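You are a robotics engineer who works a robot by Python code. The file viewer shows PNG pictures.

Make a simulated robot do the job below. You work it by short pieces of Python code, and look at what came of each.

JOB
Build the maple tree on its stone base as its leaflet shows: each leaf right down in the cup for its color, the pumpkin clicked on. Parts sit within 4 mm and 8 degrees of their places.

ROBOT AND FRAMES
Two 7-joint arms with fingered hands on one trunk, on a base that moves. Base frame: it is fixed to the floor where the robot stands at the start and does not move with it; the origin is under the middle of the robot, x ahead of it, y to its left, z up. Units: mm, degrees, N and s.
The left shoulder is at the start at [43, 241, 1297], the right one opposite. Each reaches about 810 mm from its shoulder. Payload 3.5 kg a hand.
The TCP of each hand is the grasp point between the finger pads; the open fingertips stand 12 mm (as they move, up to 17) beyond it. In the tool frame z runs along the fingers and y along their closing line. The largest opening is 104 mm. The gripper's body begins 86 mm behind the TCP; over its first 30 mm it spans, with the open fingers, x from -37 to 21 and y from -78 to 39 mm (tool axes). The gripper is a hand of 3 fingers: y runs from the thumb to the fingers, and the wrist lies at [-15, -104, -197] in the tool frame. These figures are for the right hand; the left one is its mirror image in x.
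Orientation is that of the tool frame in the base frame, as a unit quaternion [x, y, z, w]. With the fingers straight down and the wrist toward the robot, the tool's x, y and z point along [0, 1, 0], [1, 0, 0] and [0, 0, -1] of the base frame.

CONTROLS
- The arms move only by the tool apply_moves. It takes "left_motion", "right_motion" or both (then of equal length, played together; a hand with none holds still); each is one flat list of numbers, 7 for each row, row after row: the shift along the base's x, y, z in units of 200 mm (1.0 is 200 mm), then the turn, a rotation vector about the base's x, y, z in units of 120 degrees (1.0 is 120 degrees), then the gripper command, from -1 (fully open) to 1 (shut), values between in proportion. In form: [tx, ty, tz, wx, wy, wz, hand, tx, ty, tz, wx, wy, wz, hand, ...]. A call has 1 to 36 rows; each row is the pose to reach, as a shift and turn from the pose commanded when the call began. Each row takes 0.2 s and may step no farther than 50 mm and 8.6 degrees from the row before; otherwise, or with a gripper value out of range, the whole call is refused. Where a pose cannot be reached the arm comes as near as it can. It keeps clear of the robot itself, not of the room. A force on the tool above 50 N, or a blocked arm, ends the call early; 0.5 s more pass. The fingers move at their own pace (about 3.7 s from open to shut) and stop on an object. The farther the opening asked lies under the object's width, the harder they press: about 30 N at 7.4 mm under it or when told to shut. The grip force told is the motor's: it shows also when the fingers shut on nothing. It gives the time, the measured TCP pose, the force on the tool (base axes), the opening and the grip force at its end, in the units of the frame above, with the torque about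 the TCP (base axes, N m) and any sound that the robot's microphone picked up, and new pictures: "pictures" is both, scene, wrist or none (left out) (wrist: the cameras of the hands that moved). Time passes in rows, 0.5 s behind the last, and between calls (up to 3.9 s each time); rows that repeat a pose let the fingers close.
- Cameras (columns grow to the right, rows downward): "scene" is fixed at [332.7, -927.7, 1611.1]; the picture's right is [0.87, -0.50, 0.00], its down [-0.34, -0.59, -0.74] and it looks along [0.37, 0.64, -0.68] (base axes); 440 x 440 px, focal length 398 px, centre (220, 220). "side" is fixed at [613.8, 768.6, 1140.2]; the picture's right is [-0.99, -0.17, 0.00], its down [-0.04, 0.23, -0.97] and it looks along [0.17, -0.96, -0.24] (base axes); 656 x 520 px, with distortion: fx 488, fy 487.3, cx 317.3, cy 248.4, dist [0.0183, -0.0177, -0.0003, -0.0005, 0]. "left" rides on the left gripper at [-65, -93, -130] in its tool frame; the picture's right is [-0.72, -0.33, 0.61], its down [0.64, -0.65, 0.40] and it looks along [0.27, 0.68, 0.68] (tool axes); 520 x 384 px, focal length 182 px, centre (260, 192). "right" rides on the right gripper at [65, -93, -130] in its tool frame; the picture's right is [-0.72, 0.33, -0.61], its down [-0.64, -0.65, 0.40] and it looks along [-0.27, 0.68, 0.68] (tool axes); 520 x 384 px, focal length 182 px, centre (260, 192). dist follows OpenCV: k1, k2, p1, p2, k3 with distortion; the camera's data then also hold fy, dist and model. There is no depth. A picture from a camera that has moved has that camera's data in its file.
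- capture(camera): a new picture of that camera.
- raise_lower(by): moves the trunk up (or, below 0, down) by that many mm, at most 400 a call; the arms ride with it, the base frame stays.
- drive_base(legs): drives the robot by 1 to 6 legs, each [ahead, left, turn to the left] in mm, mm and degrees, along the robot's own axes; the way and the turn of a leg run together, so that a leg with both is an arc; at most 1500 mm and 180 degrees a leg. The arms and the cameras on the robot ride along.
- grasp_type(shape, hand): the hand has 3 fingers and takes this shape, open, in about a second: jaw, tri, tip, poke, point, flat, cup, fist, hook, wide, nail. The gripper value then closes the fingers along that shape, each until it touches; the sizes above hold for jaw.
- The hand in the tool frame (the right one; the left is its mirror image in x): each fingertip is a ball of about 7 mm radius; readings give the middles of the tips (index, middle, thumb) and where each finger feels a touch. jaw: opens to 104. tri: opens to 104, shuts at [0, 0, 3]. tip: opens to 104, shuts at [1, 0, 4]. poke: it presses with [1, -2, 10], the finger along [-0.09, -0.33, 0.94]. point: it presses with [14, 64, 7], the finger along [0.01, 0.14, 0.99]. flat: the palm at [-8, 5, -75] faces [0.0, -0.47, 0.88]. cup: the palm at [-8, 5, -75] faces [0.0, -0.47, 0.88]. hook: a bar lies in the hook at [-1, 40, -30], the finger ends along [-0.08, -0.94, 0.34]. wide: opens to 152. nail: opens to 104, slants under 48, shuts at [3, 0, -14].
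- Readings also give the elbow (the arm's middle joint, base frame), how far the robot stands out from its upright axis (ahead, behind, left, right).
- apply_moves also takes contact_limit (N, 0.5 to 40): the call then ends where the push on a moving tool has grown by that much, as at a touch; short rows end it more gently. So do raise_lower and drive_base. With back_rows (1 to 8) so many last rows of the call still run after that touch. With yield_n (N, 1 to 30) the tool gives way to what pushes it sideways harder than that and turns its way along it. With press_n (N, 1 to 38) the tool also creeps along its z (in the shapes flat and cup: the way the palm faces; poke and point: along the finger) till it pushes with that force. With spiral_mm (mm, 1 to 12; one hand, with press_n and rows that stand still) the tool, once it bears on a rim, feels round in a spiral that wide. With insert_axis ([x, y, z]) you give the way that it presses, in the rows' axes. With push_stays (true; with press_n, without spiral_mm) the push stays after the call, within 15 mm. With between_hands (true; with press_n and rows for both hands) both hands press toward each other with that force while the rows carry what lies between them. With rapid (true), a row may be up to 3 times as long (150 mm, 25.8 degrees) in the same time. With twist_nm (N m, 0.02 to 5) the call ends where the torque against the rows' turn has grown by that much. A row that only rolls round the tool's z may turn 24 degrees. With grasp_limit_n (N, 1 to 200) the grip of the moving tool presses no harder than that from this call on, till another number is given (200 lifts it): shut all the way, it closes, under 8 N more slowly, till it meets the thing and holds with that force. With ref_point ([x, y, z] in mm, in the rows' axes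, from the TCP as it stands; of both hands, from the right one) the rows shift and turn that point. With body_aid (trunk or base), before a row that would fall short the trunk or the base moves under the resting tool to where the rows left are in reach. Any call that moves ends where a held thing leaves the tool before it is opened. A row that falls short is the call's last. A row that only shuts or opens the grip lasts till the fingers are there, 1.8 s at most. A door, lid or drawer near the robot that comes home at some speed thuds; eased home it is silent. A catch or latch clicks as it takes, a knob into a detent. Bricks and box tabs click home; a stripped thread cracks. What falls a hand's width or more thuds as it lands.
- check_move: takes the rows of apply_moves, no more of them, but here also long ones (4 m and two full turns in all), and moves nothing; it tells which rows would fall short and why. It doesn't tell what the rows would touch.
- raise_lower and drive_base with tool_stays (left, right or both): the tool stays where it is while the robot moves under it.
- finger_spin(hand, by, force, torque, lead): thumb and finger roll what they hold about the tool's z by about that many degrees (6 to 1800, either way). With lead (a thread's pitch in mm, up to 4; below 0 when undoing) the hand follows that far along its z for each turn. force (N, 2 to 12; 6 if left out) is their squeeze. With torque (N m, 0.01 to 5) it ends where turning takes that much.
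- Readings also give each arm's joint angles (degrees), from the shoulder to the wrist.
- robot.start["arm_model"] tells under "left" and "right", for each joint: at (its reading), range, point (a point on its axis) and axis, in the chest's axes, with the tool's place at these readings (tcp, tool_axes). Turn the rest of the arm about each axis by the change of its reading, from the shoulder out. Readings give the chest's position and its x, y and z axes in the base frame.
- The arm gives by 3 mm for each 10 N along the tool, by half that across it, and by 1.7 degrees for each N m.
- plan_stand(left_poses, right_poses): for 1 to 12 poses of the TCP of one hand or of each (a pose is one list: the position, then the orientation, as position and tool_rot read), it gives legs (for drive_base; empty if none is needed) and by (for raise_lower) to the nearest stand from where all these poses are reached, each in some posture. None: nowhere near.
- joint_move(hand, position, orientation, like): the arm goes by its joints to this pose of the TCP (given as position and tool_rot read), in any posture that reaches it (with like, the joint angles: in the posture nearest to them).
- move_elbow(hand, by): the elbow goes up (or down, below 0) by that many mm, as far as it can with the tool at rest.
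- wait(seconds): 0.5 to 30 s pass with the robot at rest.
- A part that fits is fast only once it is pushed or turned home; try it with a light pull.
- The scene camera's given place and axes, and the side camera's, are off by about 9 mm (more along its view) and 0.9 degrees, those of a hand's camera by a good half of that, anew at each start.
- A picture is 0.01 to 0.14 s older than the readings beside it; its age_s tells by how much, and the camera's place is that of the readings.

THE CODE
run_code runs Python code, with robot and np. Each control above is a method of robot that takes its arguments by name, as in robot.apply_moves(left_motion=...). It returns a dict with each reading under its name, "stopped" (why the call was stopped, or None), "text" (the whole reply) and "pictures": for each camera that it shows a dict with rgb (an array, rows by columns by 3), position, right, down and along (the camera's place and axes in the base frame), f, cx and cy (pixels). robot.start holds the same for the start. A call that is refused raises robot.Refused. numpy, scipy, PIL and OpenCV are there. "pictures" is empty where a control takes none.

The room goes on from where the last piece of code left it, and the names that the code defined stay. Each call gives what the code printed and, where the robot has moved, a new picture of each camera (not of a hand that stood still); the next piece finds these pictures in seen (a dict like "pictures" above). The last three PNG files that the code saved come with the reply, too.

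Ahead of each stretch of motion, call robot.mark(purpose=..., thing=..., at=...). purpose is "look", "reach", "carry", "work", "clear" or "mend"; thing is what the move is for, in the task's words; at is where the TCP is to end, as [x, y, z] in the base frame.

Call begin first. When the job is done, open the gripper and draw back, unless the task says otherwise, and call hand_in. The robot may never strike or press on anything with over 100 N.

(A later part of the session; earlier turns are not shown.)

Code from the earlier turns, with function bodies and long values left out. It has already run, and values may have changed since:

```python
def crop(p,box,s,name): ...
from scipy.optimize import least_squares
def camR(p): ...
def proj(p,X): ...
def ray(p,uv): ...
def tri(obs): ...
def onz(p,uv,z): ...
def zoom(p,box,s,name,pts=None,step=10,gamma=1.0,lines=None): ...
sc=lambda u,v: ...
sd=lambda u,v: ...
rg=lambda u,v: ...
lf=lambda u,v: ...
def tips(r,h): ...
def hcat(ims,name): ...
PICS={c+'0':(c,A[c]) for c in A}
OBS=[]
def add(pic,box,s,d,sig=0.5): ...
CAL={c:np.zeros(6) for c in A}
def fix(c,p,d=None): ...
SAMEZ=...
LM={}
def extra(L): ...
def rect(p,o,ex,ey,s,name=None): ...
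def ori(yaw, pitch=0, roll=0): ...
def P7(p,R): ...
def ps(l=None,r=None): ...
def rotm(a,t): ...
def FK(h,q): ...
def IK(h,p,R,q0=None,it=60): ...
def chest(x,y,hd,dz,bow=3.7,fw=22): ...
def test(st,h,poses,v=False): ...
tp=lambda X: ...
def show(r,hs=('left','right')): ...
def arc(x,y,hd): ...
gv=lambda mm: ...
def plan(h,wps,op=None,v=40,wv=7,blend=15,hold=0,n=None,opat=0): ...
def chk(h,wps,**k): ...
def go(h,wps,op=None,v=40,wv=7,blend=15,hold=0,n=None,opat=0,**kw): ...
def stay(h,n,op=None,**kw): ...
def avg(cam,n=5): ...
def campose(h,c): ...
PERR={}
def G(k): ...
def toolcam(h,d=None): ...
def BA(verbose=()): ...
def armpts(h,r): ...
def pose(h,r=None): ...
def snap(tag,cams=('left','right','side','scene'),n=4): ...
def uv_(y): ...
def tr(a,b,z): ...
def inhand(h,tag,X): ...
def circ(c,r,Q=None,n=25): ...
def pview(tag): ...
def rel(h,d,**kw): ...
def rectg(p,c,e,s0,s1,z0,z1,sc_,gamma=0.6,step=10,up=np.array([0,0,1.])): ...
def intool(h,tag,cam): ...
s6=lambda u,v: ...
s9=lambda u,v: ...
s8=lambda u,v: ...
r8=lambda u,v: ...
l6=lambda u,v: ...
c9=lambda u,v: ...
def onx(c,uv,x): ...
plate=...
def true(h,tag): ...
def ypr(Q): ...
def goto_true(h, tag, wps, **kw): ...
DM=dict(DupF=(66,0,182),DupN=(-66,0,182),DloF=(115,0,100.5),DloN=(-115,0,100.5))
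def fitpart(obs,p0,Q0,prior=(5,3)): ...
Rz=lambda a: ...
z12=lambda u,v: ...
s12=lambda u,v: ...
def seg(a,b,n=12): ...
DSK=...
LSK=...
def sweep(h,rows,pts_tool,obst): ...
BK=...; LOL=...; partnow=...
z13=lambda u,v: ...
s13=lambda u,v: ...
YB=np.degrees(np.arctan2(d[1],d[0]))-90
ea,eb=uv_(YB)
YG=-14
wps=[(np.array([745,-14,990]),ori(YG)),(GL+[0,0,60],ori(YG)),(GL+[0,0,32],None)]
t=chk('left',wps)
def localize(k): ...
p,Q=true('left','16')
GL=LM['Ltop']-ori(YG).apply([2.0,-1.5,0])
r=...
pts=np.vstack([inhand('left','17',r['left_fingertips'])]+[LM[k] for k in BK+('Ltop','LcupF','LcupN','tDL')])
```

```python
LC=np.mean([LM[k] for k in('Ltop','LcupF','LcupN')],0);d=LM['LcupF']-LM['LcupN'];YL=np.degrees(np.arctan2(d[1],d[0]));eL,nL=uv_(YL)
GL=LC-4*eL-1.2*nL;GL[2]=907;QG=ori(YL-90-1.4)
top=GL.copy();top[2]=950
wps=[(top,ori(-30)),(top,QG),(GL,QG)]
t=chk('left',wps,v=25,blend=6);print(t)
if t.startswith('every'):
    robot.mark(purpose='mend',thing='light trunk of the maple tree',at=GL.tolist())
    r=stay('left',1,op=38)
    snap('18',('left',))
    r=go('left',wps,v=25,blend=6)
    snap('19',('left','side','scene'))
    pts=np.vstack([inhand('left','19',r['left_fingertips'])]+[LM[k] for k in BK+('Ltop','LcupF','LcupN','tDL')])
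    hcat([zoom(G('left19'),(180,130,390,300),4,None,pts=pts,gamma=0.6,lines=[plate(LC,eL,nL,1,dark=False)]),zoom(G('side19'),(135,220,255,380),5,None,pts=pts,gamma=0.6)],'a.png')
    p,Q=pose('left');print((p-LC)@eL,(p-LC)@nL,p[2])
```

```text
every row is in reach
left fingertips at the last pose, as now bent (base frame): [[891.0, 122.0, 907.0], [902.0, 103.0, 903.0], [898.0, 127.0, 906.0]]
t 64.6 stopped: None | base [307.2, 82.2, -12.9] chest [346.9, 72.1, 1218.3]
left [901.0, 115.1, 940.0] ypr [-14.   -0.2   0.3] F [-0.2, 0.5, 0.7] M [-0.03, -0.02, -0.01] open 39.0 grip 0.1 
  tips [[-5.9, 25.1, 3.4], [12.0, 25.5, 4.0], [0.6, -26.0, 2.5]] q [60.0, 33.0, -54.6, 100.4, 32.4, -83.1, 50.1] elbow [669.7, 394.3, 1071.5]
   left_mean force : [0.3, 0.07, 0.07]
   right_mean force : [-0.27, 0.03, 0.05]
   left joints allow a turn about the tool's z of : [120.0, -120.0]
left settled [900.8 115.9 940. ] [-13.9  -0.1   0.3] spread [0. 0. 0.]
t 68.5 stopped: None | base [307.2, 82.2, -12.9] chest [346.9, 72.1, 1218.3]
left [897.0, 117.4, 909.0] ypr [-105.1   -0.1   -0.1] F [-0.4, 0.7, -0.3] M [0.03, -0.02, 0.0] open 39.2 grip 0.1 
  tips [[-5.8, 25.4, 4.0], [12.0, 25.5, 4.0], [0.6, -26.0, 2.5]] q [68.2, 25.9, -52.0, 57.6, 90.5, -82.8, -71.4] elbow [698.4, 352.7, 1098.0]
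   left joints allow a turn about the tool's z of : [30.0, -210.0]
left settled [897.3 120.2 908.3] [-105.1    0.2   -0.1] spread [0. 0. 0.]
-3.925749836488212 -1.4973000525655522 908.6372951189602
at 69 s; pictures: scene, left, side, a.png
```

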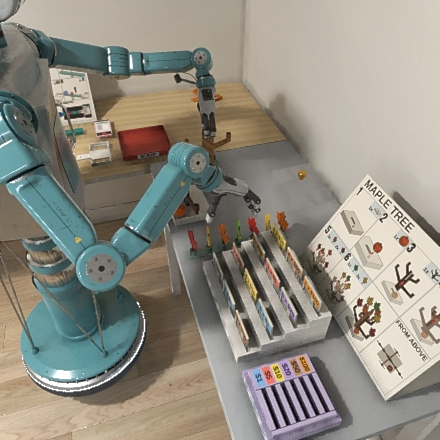

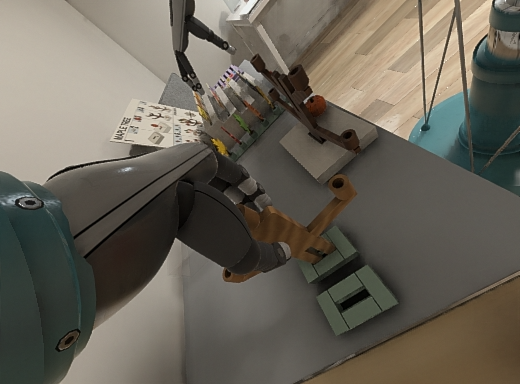

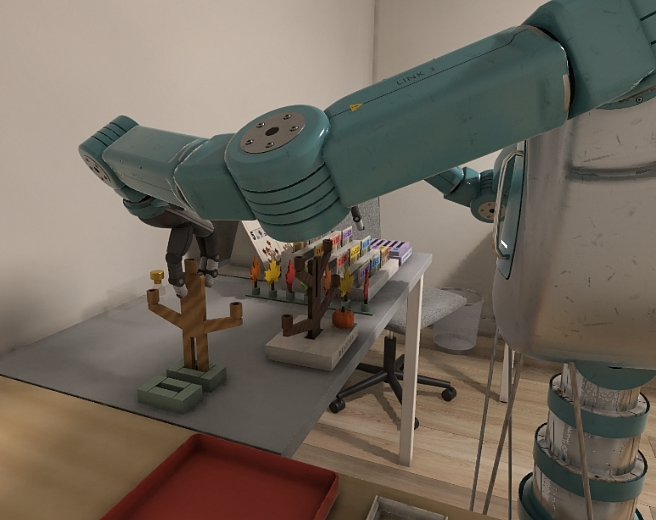

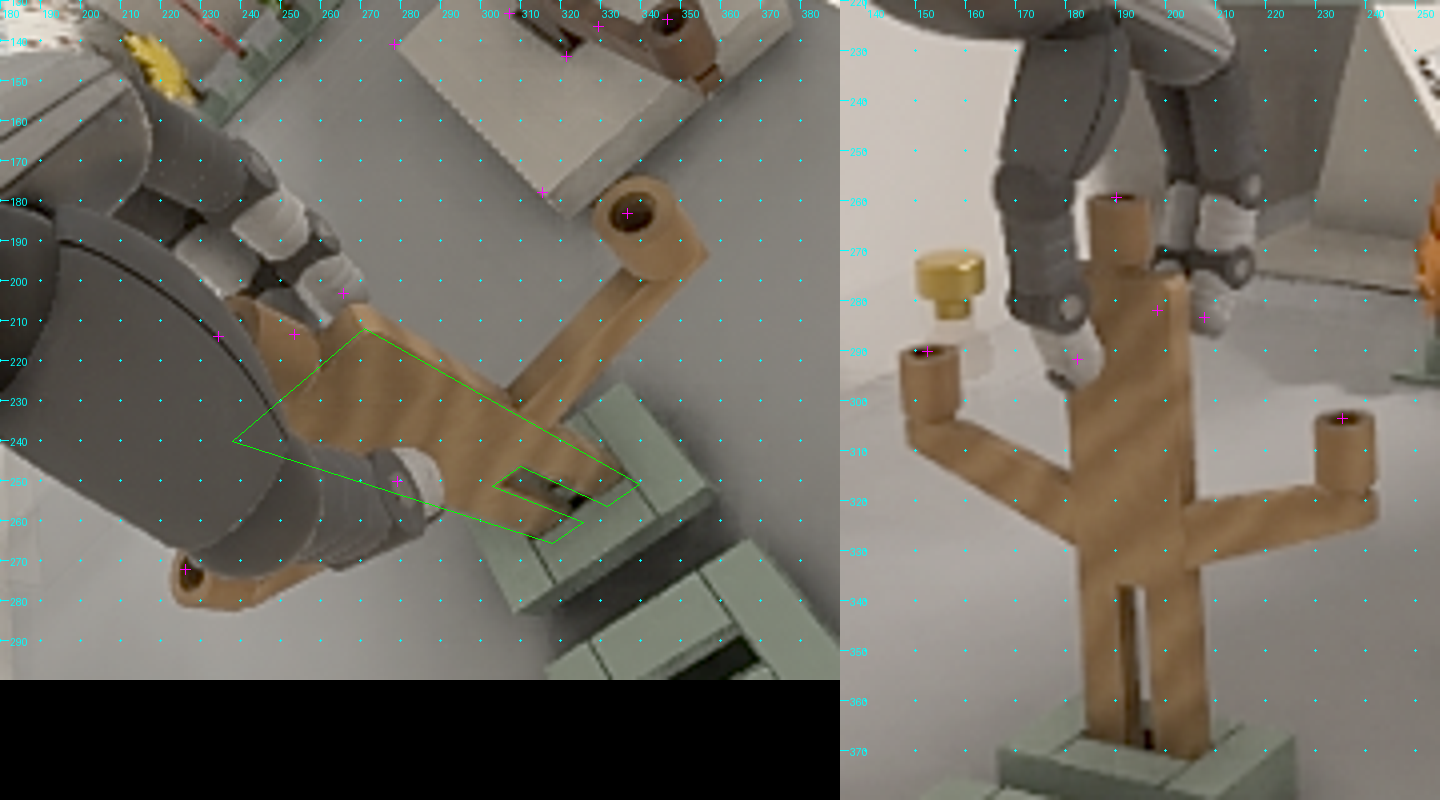

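```python
r=stay('left',1,op=0,grasp_limit_n=30)
snap('20',('left','side','scene'))
DT=tr(0,0,753.4)+Rz(YB+90).apply(list(DM.values()))
pts=np.vstack([inhand('left','20',r['left_fingertips'])]+[LM[k] for k in BK+('Ltop','LcupF','LcupN')]+[DT])
zoom(G('left20'),(200,40,390,300),5,'a.png',pts=pts,gamma=0.6,lines=[plate(LC,eL,nL,1,dark=False)]);zoom(G('side20'),(135,220,365,380),6,'b.png',pts=pts,gamma=0.6)
```

```text
t 71.0 stopped: None | base [307.2, 82.2, -12.9] chest [346.9, 72.0, 1218.3]
left [897.0, 117.3, 909.0] ypr [-105.2   -0.    -0.2] F [-0.3, 0.0, -0.6] M [-0.07, -0.01, -0.01] open 2.1 grip 30.1 
  tips [[-6.1, 6.2, 4.5], [10.7, 6.0, 4.6], [-0.8, -10.9, 2.8]] q [68.1, 26.0, -52.0, 57.7, 90.5, -82.7, -71.4] elbow [697.8, 354.1, 1097.4]
   left_mean force : [-0.1, -0.06, 0.01]
   left_touch : [[-5.5, 3.2, 4.3], [10.5, 2.0, 3.3], [0.6, -7.8, 1.8]]
   right_mean force : [-0.1, -0.14, 0.07]
   left joints allow a turn about the tool's z of : [30.0, -210.0]
left settled [897.3 119.9 908.3] [-105.1    0.1   -0.1] spread [0. 0. 0.]
at 71 s; pictures: scene, left, side, a.png, b.png
```

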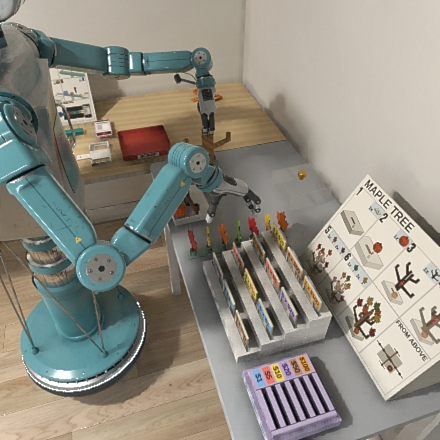

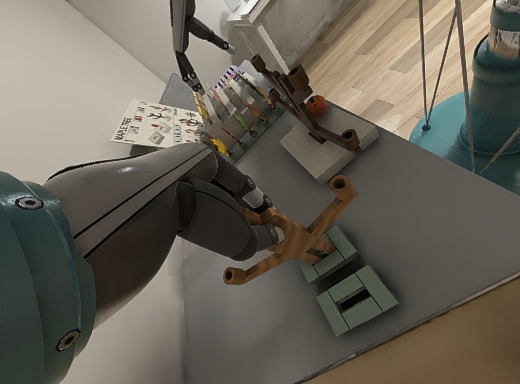

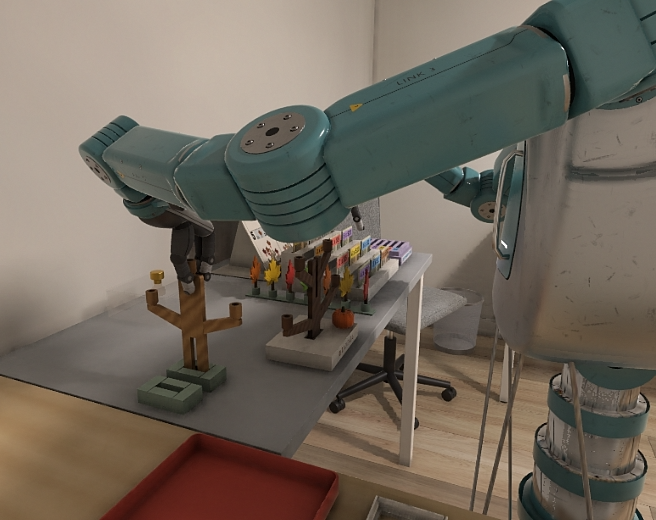

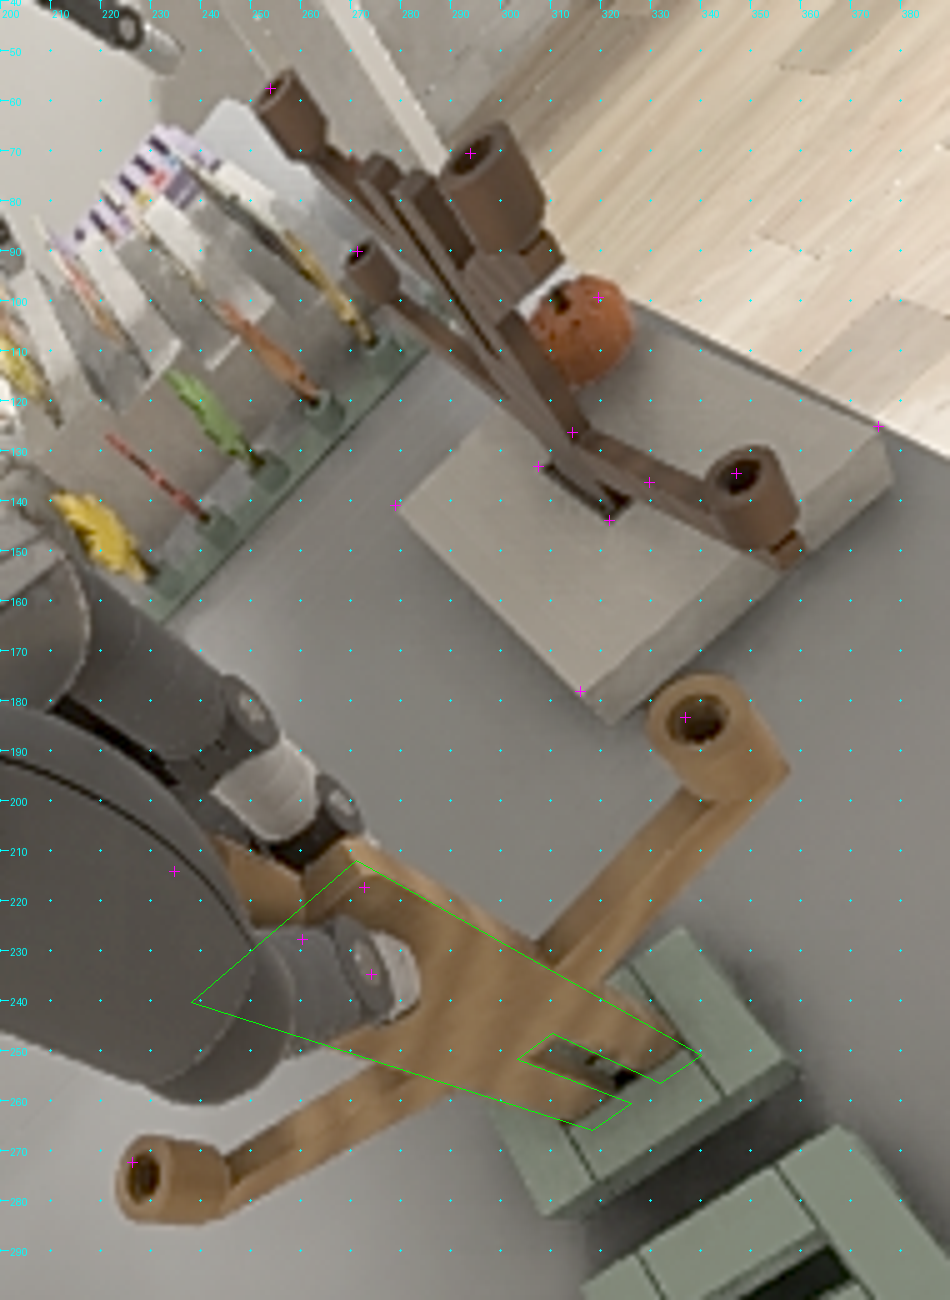

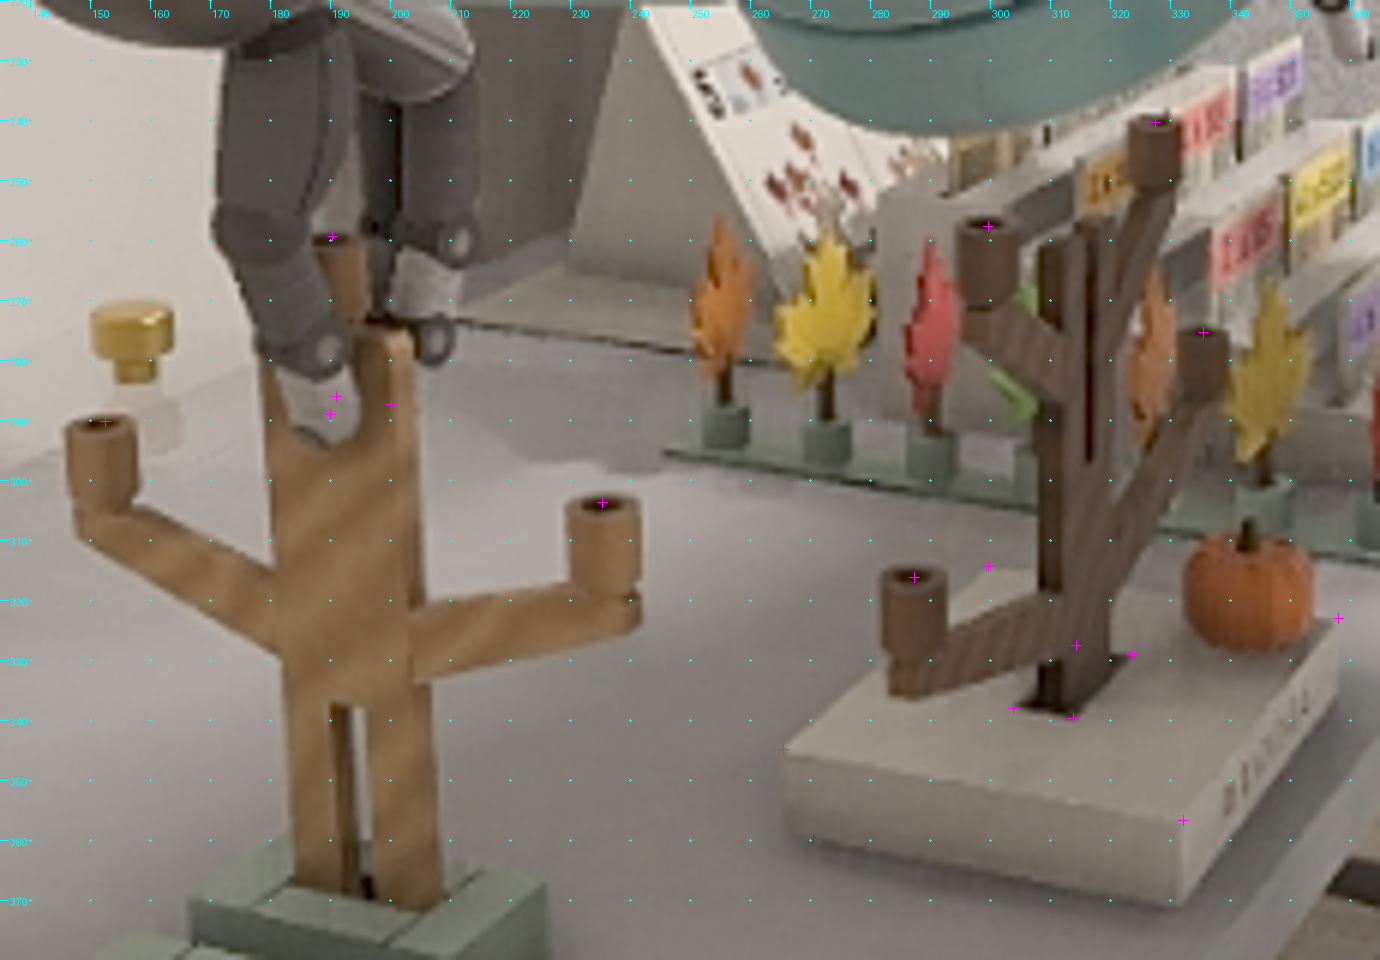

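```python
add('left20',(200,40),5,dict(tUR=(274,90),tUL=(471,155),tDL=(738,475),tDR=(362,252),bFL=(583,692),bFR=(398,508),bNL=(879,428)),0.5)
add('side20',(135,220),6,dict(tUR=(1154,121),tUL=(987,225),tDL=(914,576),tDR=(1203,333)),0.4)
SAMEZ.append(['tUL','tUR'])
localize('left20')
LMOD=dict(Ltop=(0,0,196),LcupF=(75,0,138),LcupN=(-75,0,138))
z20=lambda u,v:(200+u/5,40+v/5);s20=lambda u,v:(135+u/6,220+v/6)
pL,QL=fitpart([(G('left20'),LMOD['LcupN'],z20(696,718),.5),(G('left20'),LMOD['LcupF'],z20(143,1177),.5),(G('side20'),LMOD['LcupN'],s20(602,503),.4),(G('side20'),LMOD['LcupF'],s20(101,423),.4),(G('side20'),LMOD['Ltop'],s20(329,238),.5),(G('side20'),(5.5,5,74.3),s20(328,703),.5)],np.array([LC[0],LC[1],751.7]),Rz(YL),prior=(1,3))
p,Q=true('left','20');inL=(Q.inv().apply(pL-p),Q.inv()*QL);print(inL[0])
Qt=Rz(YB)*inL[1].inv();pt=tr(0,0,924)-Qt.apply(inL[0]);print(pt,ypr(Qt))
wps=[(p+[0,0,60],Q),(pt+95*ea+45*eb+[0,0,12],Qt),(pt+[0,0,12],Qt),(pt,Qt)]
Dw=tr(0,0,753.4)+Rz(YB+90).apply(DSK)
cl=sweep('left',plan('left',wps,v=25,blend=10),inL[0]+inL[1].apply(LSK),Dw);print(cl)
t=chk('left',wps+[(pt-[0,0,150],Qt)],v=25,blend=10);print(t)
if t.startswith('every') and cl.min()>15:
    robot.mark(purpose='carry',thing='light trunk of the maple tree',at=(pt-[0,0,150]).tolist())
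    r=go('left',[(p+[0,0,32],Q)],v=12)
    if r['stopped'] is None and abs(r['left_contact_force'][2])<3:
        r=go('left',wps,v=28,blend=10)
    snap('21')
    def lview(tag,pL,QL,sb=(250,100,380,300)):
        pts=np.vstack([pL+QL.apply(list(LMOD.values()))]+[LM[k] for k in BK]+[DT]);ln=[pL+QL.apply(LOL+[0,5,0])]
        zoom(G('left'+tag),(200,150,440,370),5.5,'a.png',pts=pts,gamma=0.6,lines=ln)
        hcat([zoom(G('side'+tag),sb,6,None,pts=pts,gamma=0.6,lines=ln),zoom(G('scene'+tag),(140,70,230,200),7,None,pts=pts,gamma=0.6)],'b.png')
    LOL[LOL[:,2]==0,2]=4.5
    lview('21',*partnow('left','21',inL))
```

```text
left20 [-0.38, -0.05, -0.24, 0.03, -0.04, -0.02] [ 0.2  0.3 -0.6  0.1 -0.4  0.1 -0.6 -0.7  0.5 -0.2]
fit [900.7 119.7 751.7] ypr [-12.74, 0.02, -0.7] sd [0.57, 0.89, 0.36, 0.39, 0.24, 0.28] res [ 0.3 -0.2 -1.5 -0.8  0.8  0.3 -1.   0.8 -0.6  0.4 -0.1  0. ]
[  3.3  -0.6 157.1]
[ 737.1  -30.6 1081.1] [-104.     0.8   -0.1]
[ 86.2  94.3 107.1 113.3  98.8  87.8  82.6  84.1  90.7  85.5  81.9  69.7  50.5  34.   29.5  27.9  25.8]
every row is in reach
left fingertips at the last pose, as now bent (base frame): [[729.0, -35.0, 926.0], [746.0, -39.0, 926.0], [738.0, -19.0, 927.0]]
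t 72.5 stopped: None | base [307.2, 82.2, -12.9] chest [346.9, 72.1, 1218.3]
left [896.7, 121.3, 940.5] ypr [-105.2    0.1   -0.4] F [-0.1, 0.0, -0.2] M [-0.01, 0.0, 0.02] open 1.3 grip 30.0 
  tips [[-6.3, 7.1, 3.9], [11.8, 5.4, 4.1], [-0.8, -10.9, 2.8]] q [70.4, 27.0, -51.0, 60.3, 91.0, -85.5, -68.1] elbow [699.7, 357.2, 1105.9]
   left_touch : [[-6.2, 3.3, 3.6], [11.2, 2.6, 3.8], [-0.2, -7.0, 3.3]]
   left joints allow a turn about the tool's z of : [30.0, -210.0]
t 75.7 stopped: None | base [307.2, 82.2, -12.9] chest [347.1, 72.0, 1217.7]
left [735.6, -31.5, 1080.4] ypr [-104.1    0.8    0. ] F [-1.0, -0.2, -0.4] M [0.01, -0.01, -0.03] open 1.3 grip 30.1 
  tips [[-6.3, 7.1, 3.9], [10.4, 5.3, 4.1], [-0.8, -10.9, 2.8]] q [80.3, 17.7, -56.0, 96.2, 87.8, -85.2, -18.4] elbow [719.0, 301.7, 1149.6]
   left_touch : [[-5.6, 3.5, 3.5], [10.2, 0.8, 3.6], [-0.3, -7.0, 2.7]]
   left joints allow a turn about the tool's z of : [130.0, -200.0]
left settled [ 738.6  -30.1 1080.1] [-104.1    0.8    0.2] spread [0. 0. 0.]
right settled [ 738.6 -295.8  924.5] [-12.9   0.1   0. ] spread [0. 0. 0.]
at 76 s; pictures: scene, left, side, a.png, b.png
```

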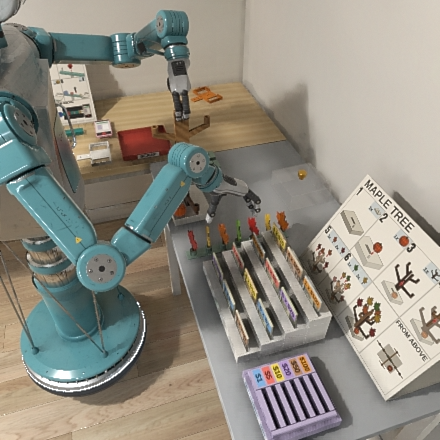

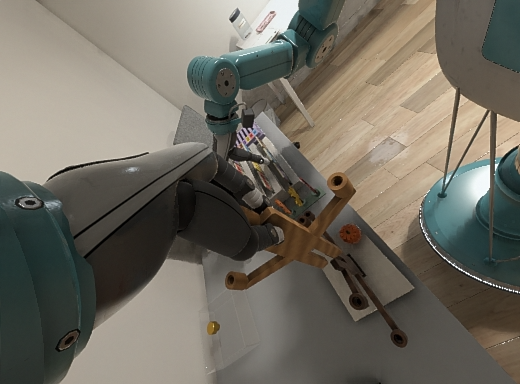

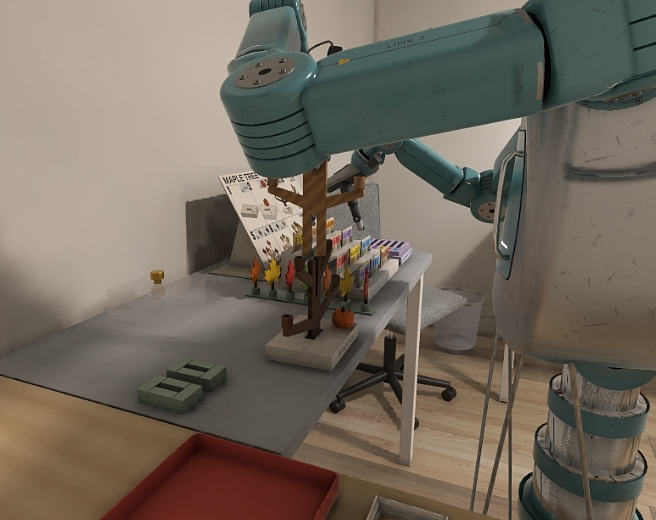

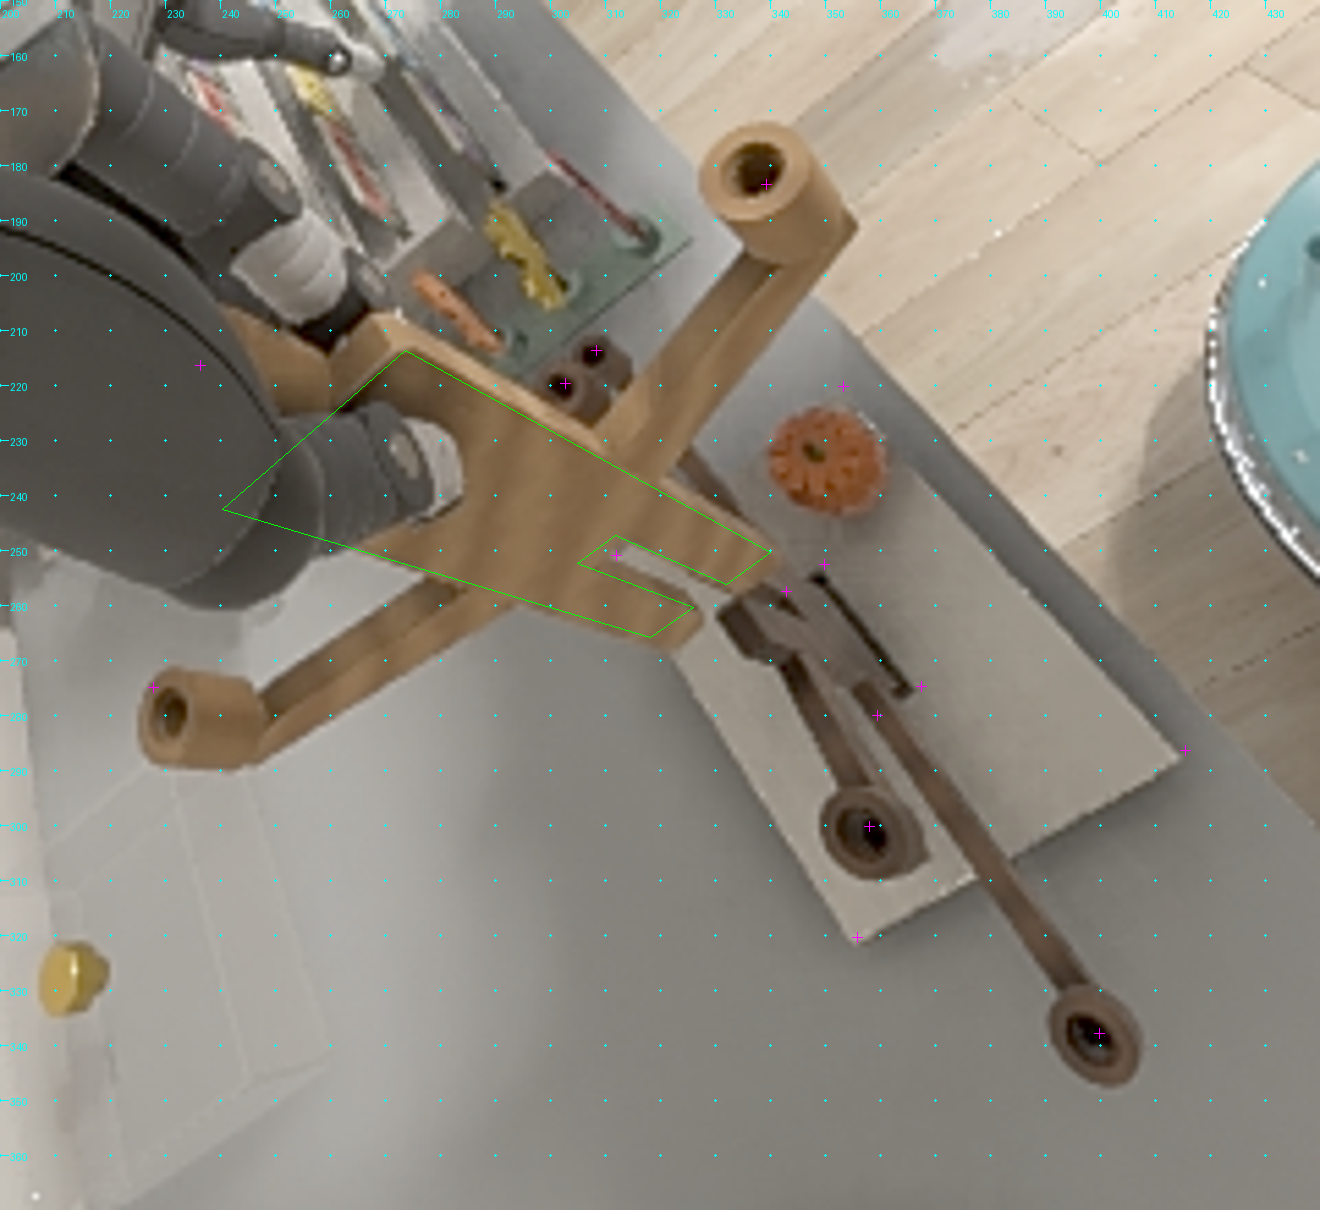

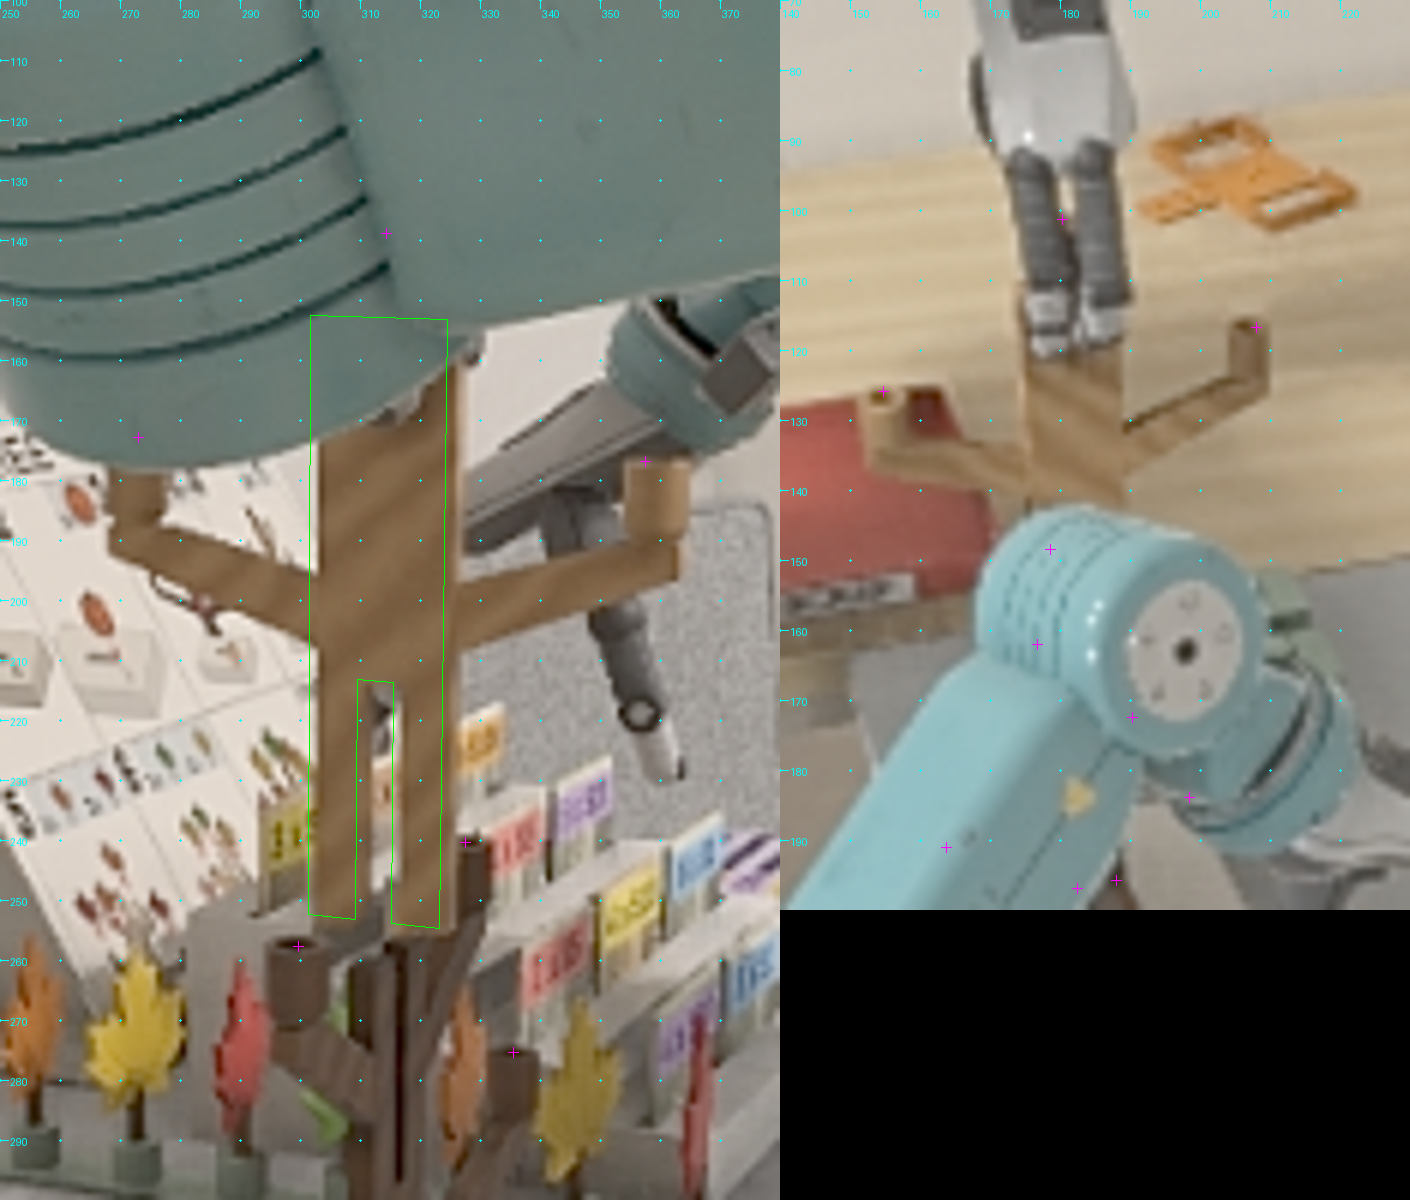

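```python
add('left21',(200,150),5.5,dict(tUL=(860,829),tDL=(1092,1037),tUR=(561,386),tDR=(593,353),bFL=(855,945),bNL=(1182,756),rNL=(692,240)),0.5)
BA(['tUL','tUR','tDL','tDR'])
z21=lambda u,v:(200+u/5.5,150+v/5.5);s21=lambda u,v:(250+u/6,100+v/6);c21=lambda u,v:(140+(u-780)/7,70+v/7)
pL,QL=fitpart([(G('left21'),LMOD['LcupN'],z21(756,170),.5),(G('left21'),LMOD['LcupF'],z21(169,713),.5),(G('left21'),(-20,5,4),z21(781,565),.7),(G('left21'),(20,5,4),z21(663,655),.7),
 (G('side21'),LMOD['LcupN'],s21(657,459),.4),(G('side21'),(20,5,4),s21(313,925),.5),(G('side21'),(-20,5,4),s21(445,935),.5),
 (G('scene21'),LMOD['LcupN'],c21(880,397),.4),(G('scene21'),LMOD['LcupF'],c21(1246,325),.4)],*partnow('left','21',inL))
TC=(LM['tUL']+LM['tUR'])/2;d=LM['tDL']-LM['tDR'];YT=np.degrees(np.arctan2(d[1],d[0]))-90;print(TC,(LM['tDL']+LM['tDR'])/2,YT)
print((pL-TC)@ea,(pL-TC)@eb)
lview('21',pL,QL,(280,190,350,290))
```

```text
scene [1.65, 7.34, 6.87, -0.13, 0.33, 0.38] [3.44, 3.76, 3.17, 0.17, 0.15, 0.13]
side [5.13, 3.8, -5.13, -0.22, 0.67, -0.19] [1.7, 1.55, 1.27, 0.1, 0.1, 0.07]
left [-1.69, 1.73, -0.01, -0.49, -1.04, -0.38] [0.65, 0.62, 0.77, 0.09, 0.1, 0.09]
right [-0.69, -5.41, -0.05, -0.6, -0.22, -0.05] [1.25, 1.09, 1.12, 0.14, 0.18, 0.13]
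  out right8 t1 [1.8 0.1]
  out right8 t5 [1.5 0.4]
tUL [754.6  35.  935.6] [0.6 0.7 0.8]
tUR [727.7 -93.5 935.6] [0.7 1.2 0.9]
tDL [764.5  83.5 853.9] [0.6 0.6 0.8]
tDR [ 717.4 -141.2  853.9] [0.6 0.8 0.8]
fit [741.3 -23.8 922.4] ypr [-8.25, -0.02, 1.26] sd [0.41, 0.68, 0.36, 0.31, 0.21, 0.29] res [ 0.3 -0.2 -1.4  0.2  0.7 -1.3  1.3 -0.5 -0.5  1.3 -0.5 -0.5  0.2  0.   0.4 -0.   0.3 -0.2]
[741.1 -29.2 935.6] [740.9 -28.9 853.9] -11.831095153998973
-0.9877953602971539 5.360463607589703
at 76 s; pictures: a.png, b.png
```

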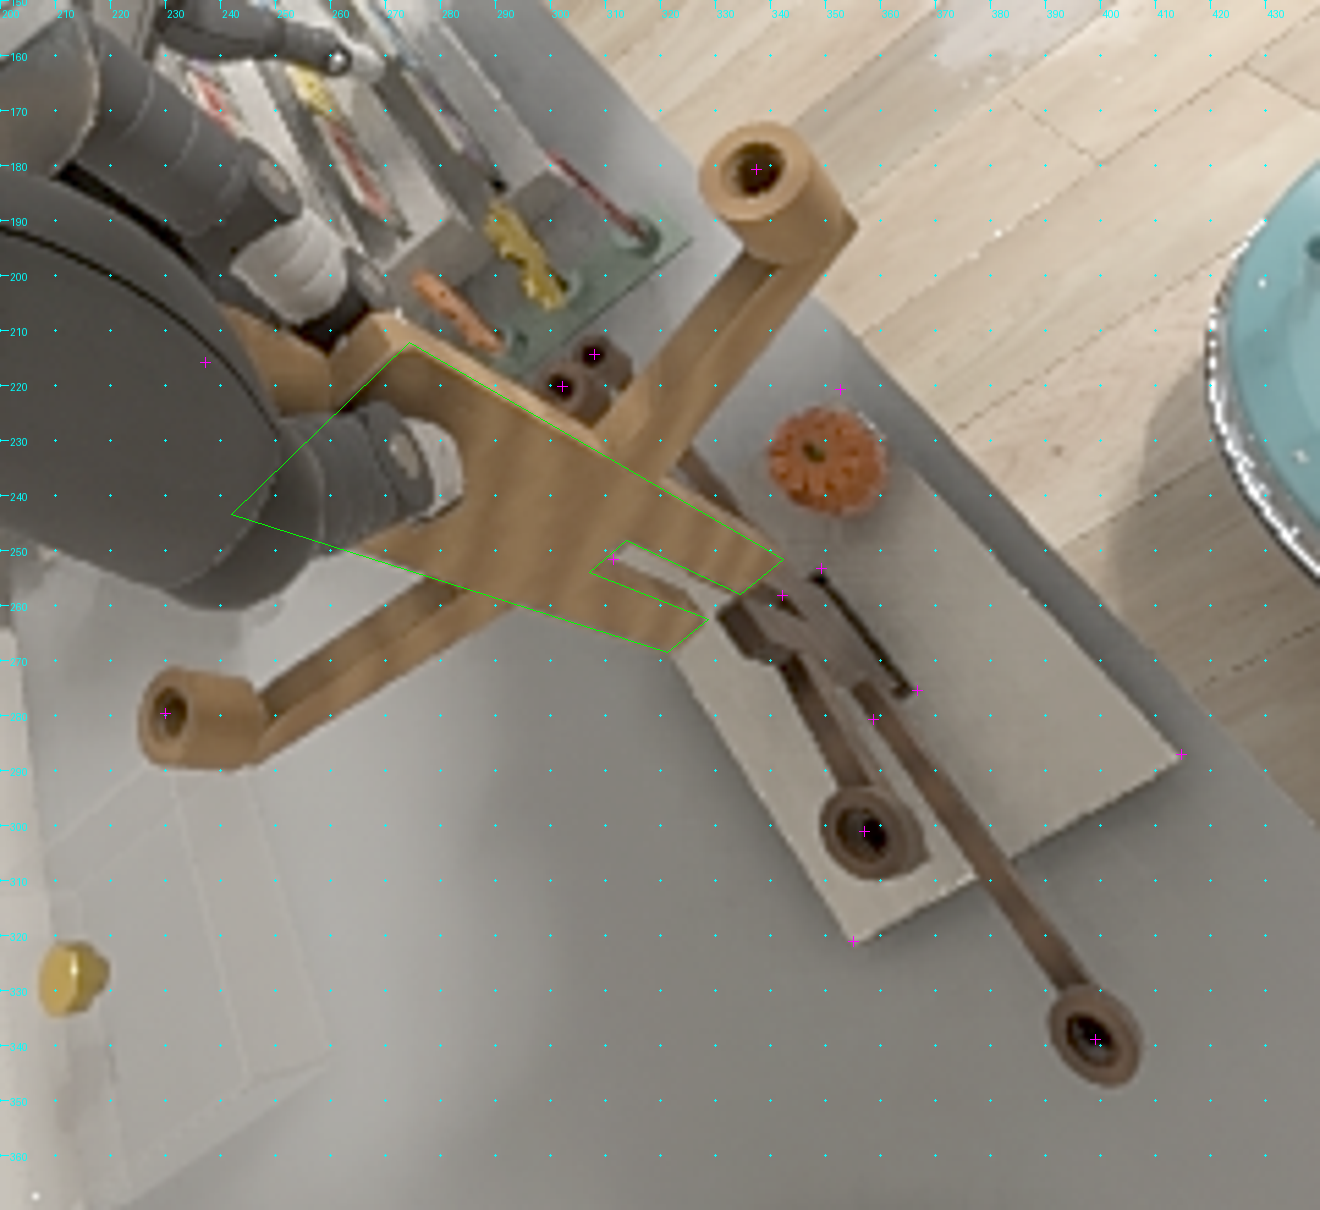

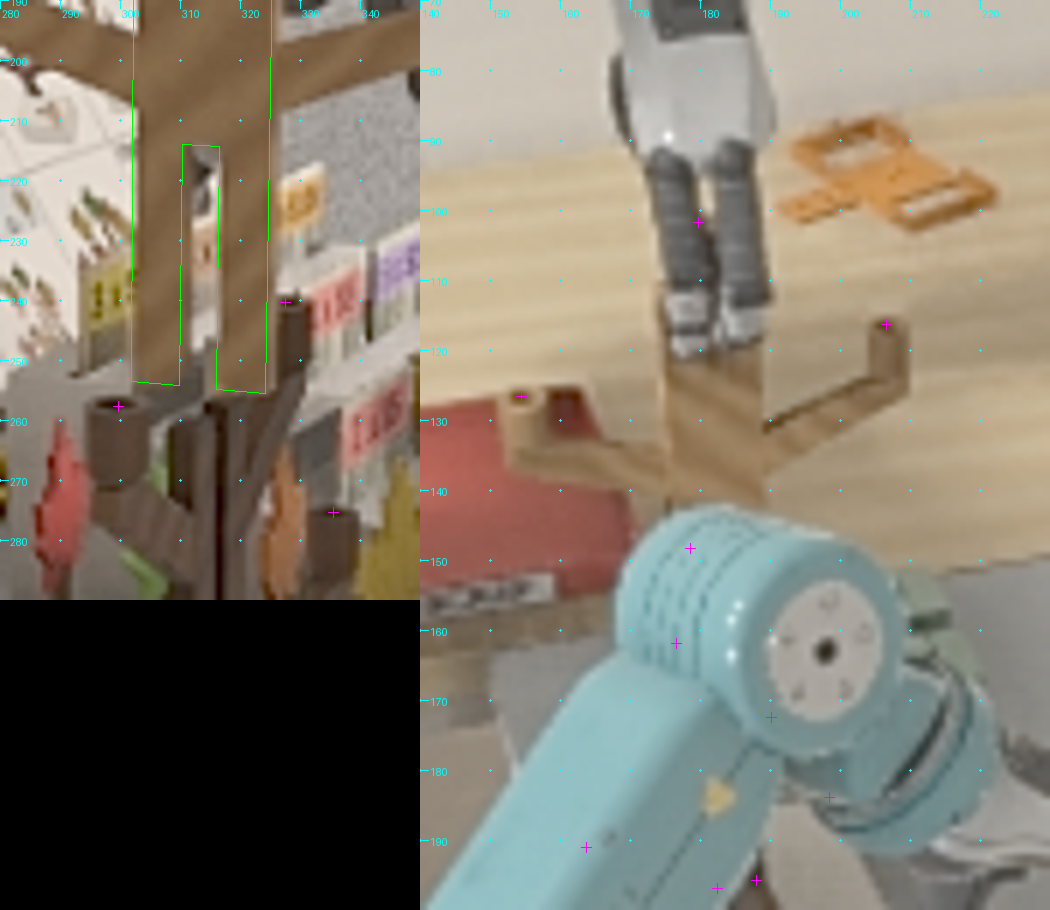

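```python
p,Q=true('left','21');inL=(Q.inv().apply(pL-p),Q.inv()*QL)
Qt=Rz(YT)*inL[1].inv();pt=np.array([TC[0],TC[1],918.5])-Qt.apply(inL[0]);print(pt,ypr(Qt))
robot.mark(purpose='carry',thing='light trunk of the maple tree',at=(pt-[0,0,146]).tolist())
r=goto_true('left','21',[(pt,Qt)],v=8,wv=2)
r=rel('left',[0,0,-66],v=5,contact_limit=4)
snap('22')
lview('22',*partnow('left','22',inL),(255,190,375,320));print(partnow('left','22',inL)[0])
```

```text
[ 737.9  -31.8 1076. ] [-107.7   -0.4    0.2]
t 76.9 stopped: None | base [307.2, 82.2, -12.9] chest [347.1, 72.0, 1217.7]
left [736.2, -32.5, 1076.2] ypr [-107.1   -0.4    0.2] F [1.0, -0.4, -0.7] M [-0.02, 0.0, -0.01] open 1.3 grip 30.2 
  tips [[-6.3, 7.1, 3.9], [10.4, 5.3, 4.1], [-0.8, -10.9, 2.8]] q [79.5, 17.3, -55.5, 94.6, 89.2, -84.9, -22.8] elbow [717.0, 303.0, 1143.2]
   left_touch : [[-5.7, 2.4, 4.4], [11.3, 1.0, 3.1], [-0.7, -7.0, 2.6]]
   left joints allow a turn about the tool's z of : [130.0, -210.0]
t 80.6 stopped: None | base [307.2, 82.2, -12.9] chest [347.1, 72.1, 1217.7]
left [737.8, -34.3, 1011.2] ypr [-107.7   -0.5    0.2] F [0.0, -0.3, -0.7] M [0.02, 0.0, -0.02] open 2.5 grip 30.2 
  tips [[-4.5, 6.0, 3.0], [9.9, 5.2, 2.3], [-0.6, -10.5, 3.2]] q [72.2, 18.7, -58.5, 95.4, 84.5, -80.0, -27.2] elbow [706.2, 315.9, 1108.8]
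   left_touch : [[-5.3, 1.9, 2.9], [8.8, 0.9, 3.1], [0.5, -6.7, 3.9]]
   left joints allow a turn about the tool's z of : [140.0, -190.0]
left settled [ 739.2  -31.3 1011.6] [-107.6   -0.4    0.3] spread [0. 0. 0.]
right settled [ 738.6 -295.8  924.5] [-12.9   0.1   0. ] spread [0. 0. 0.]
[742.6 -28.6 854.1]
at 81 s; pictures: scene, left, side, a.png, b.png
```

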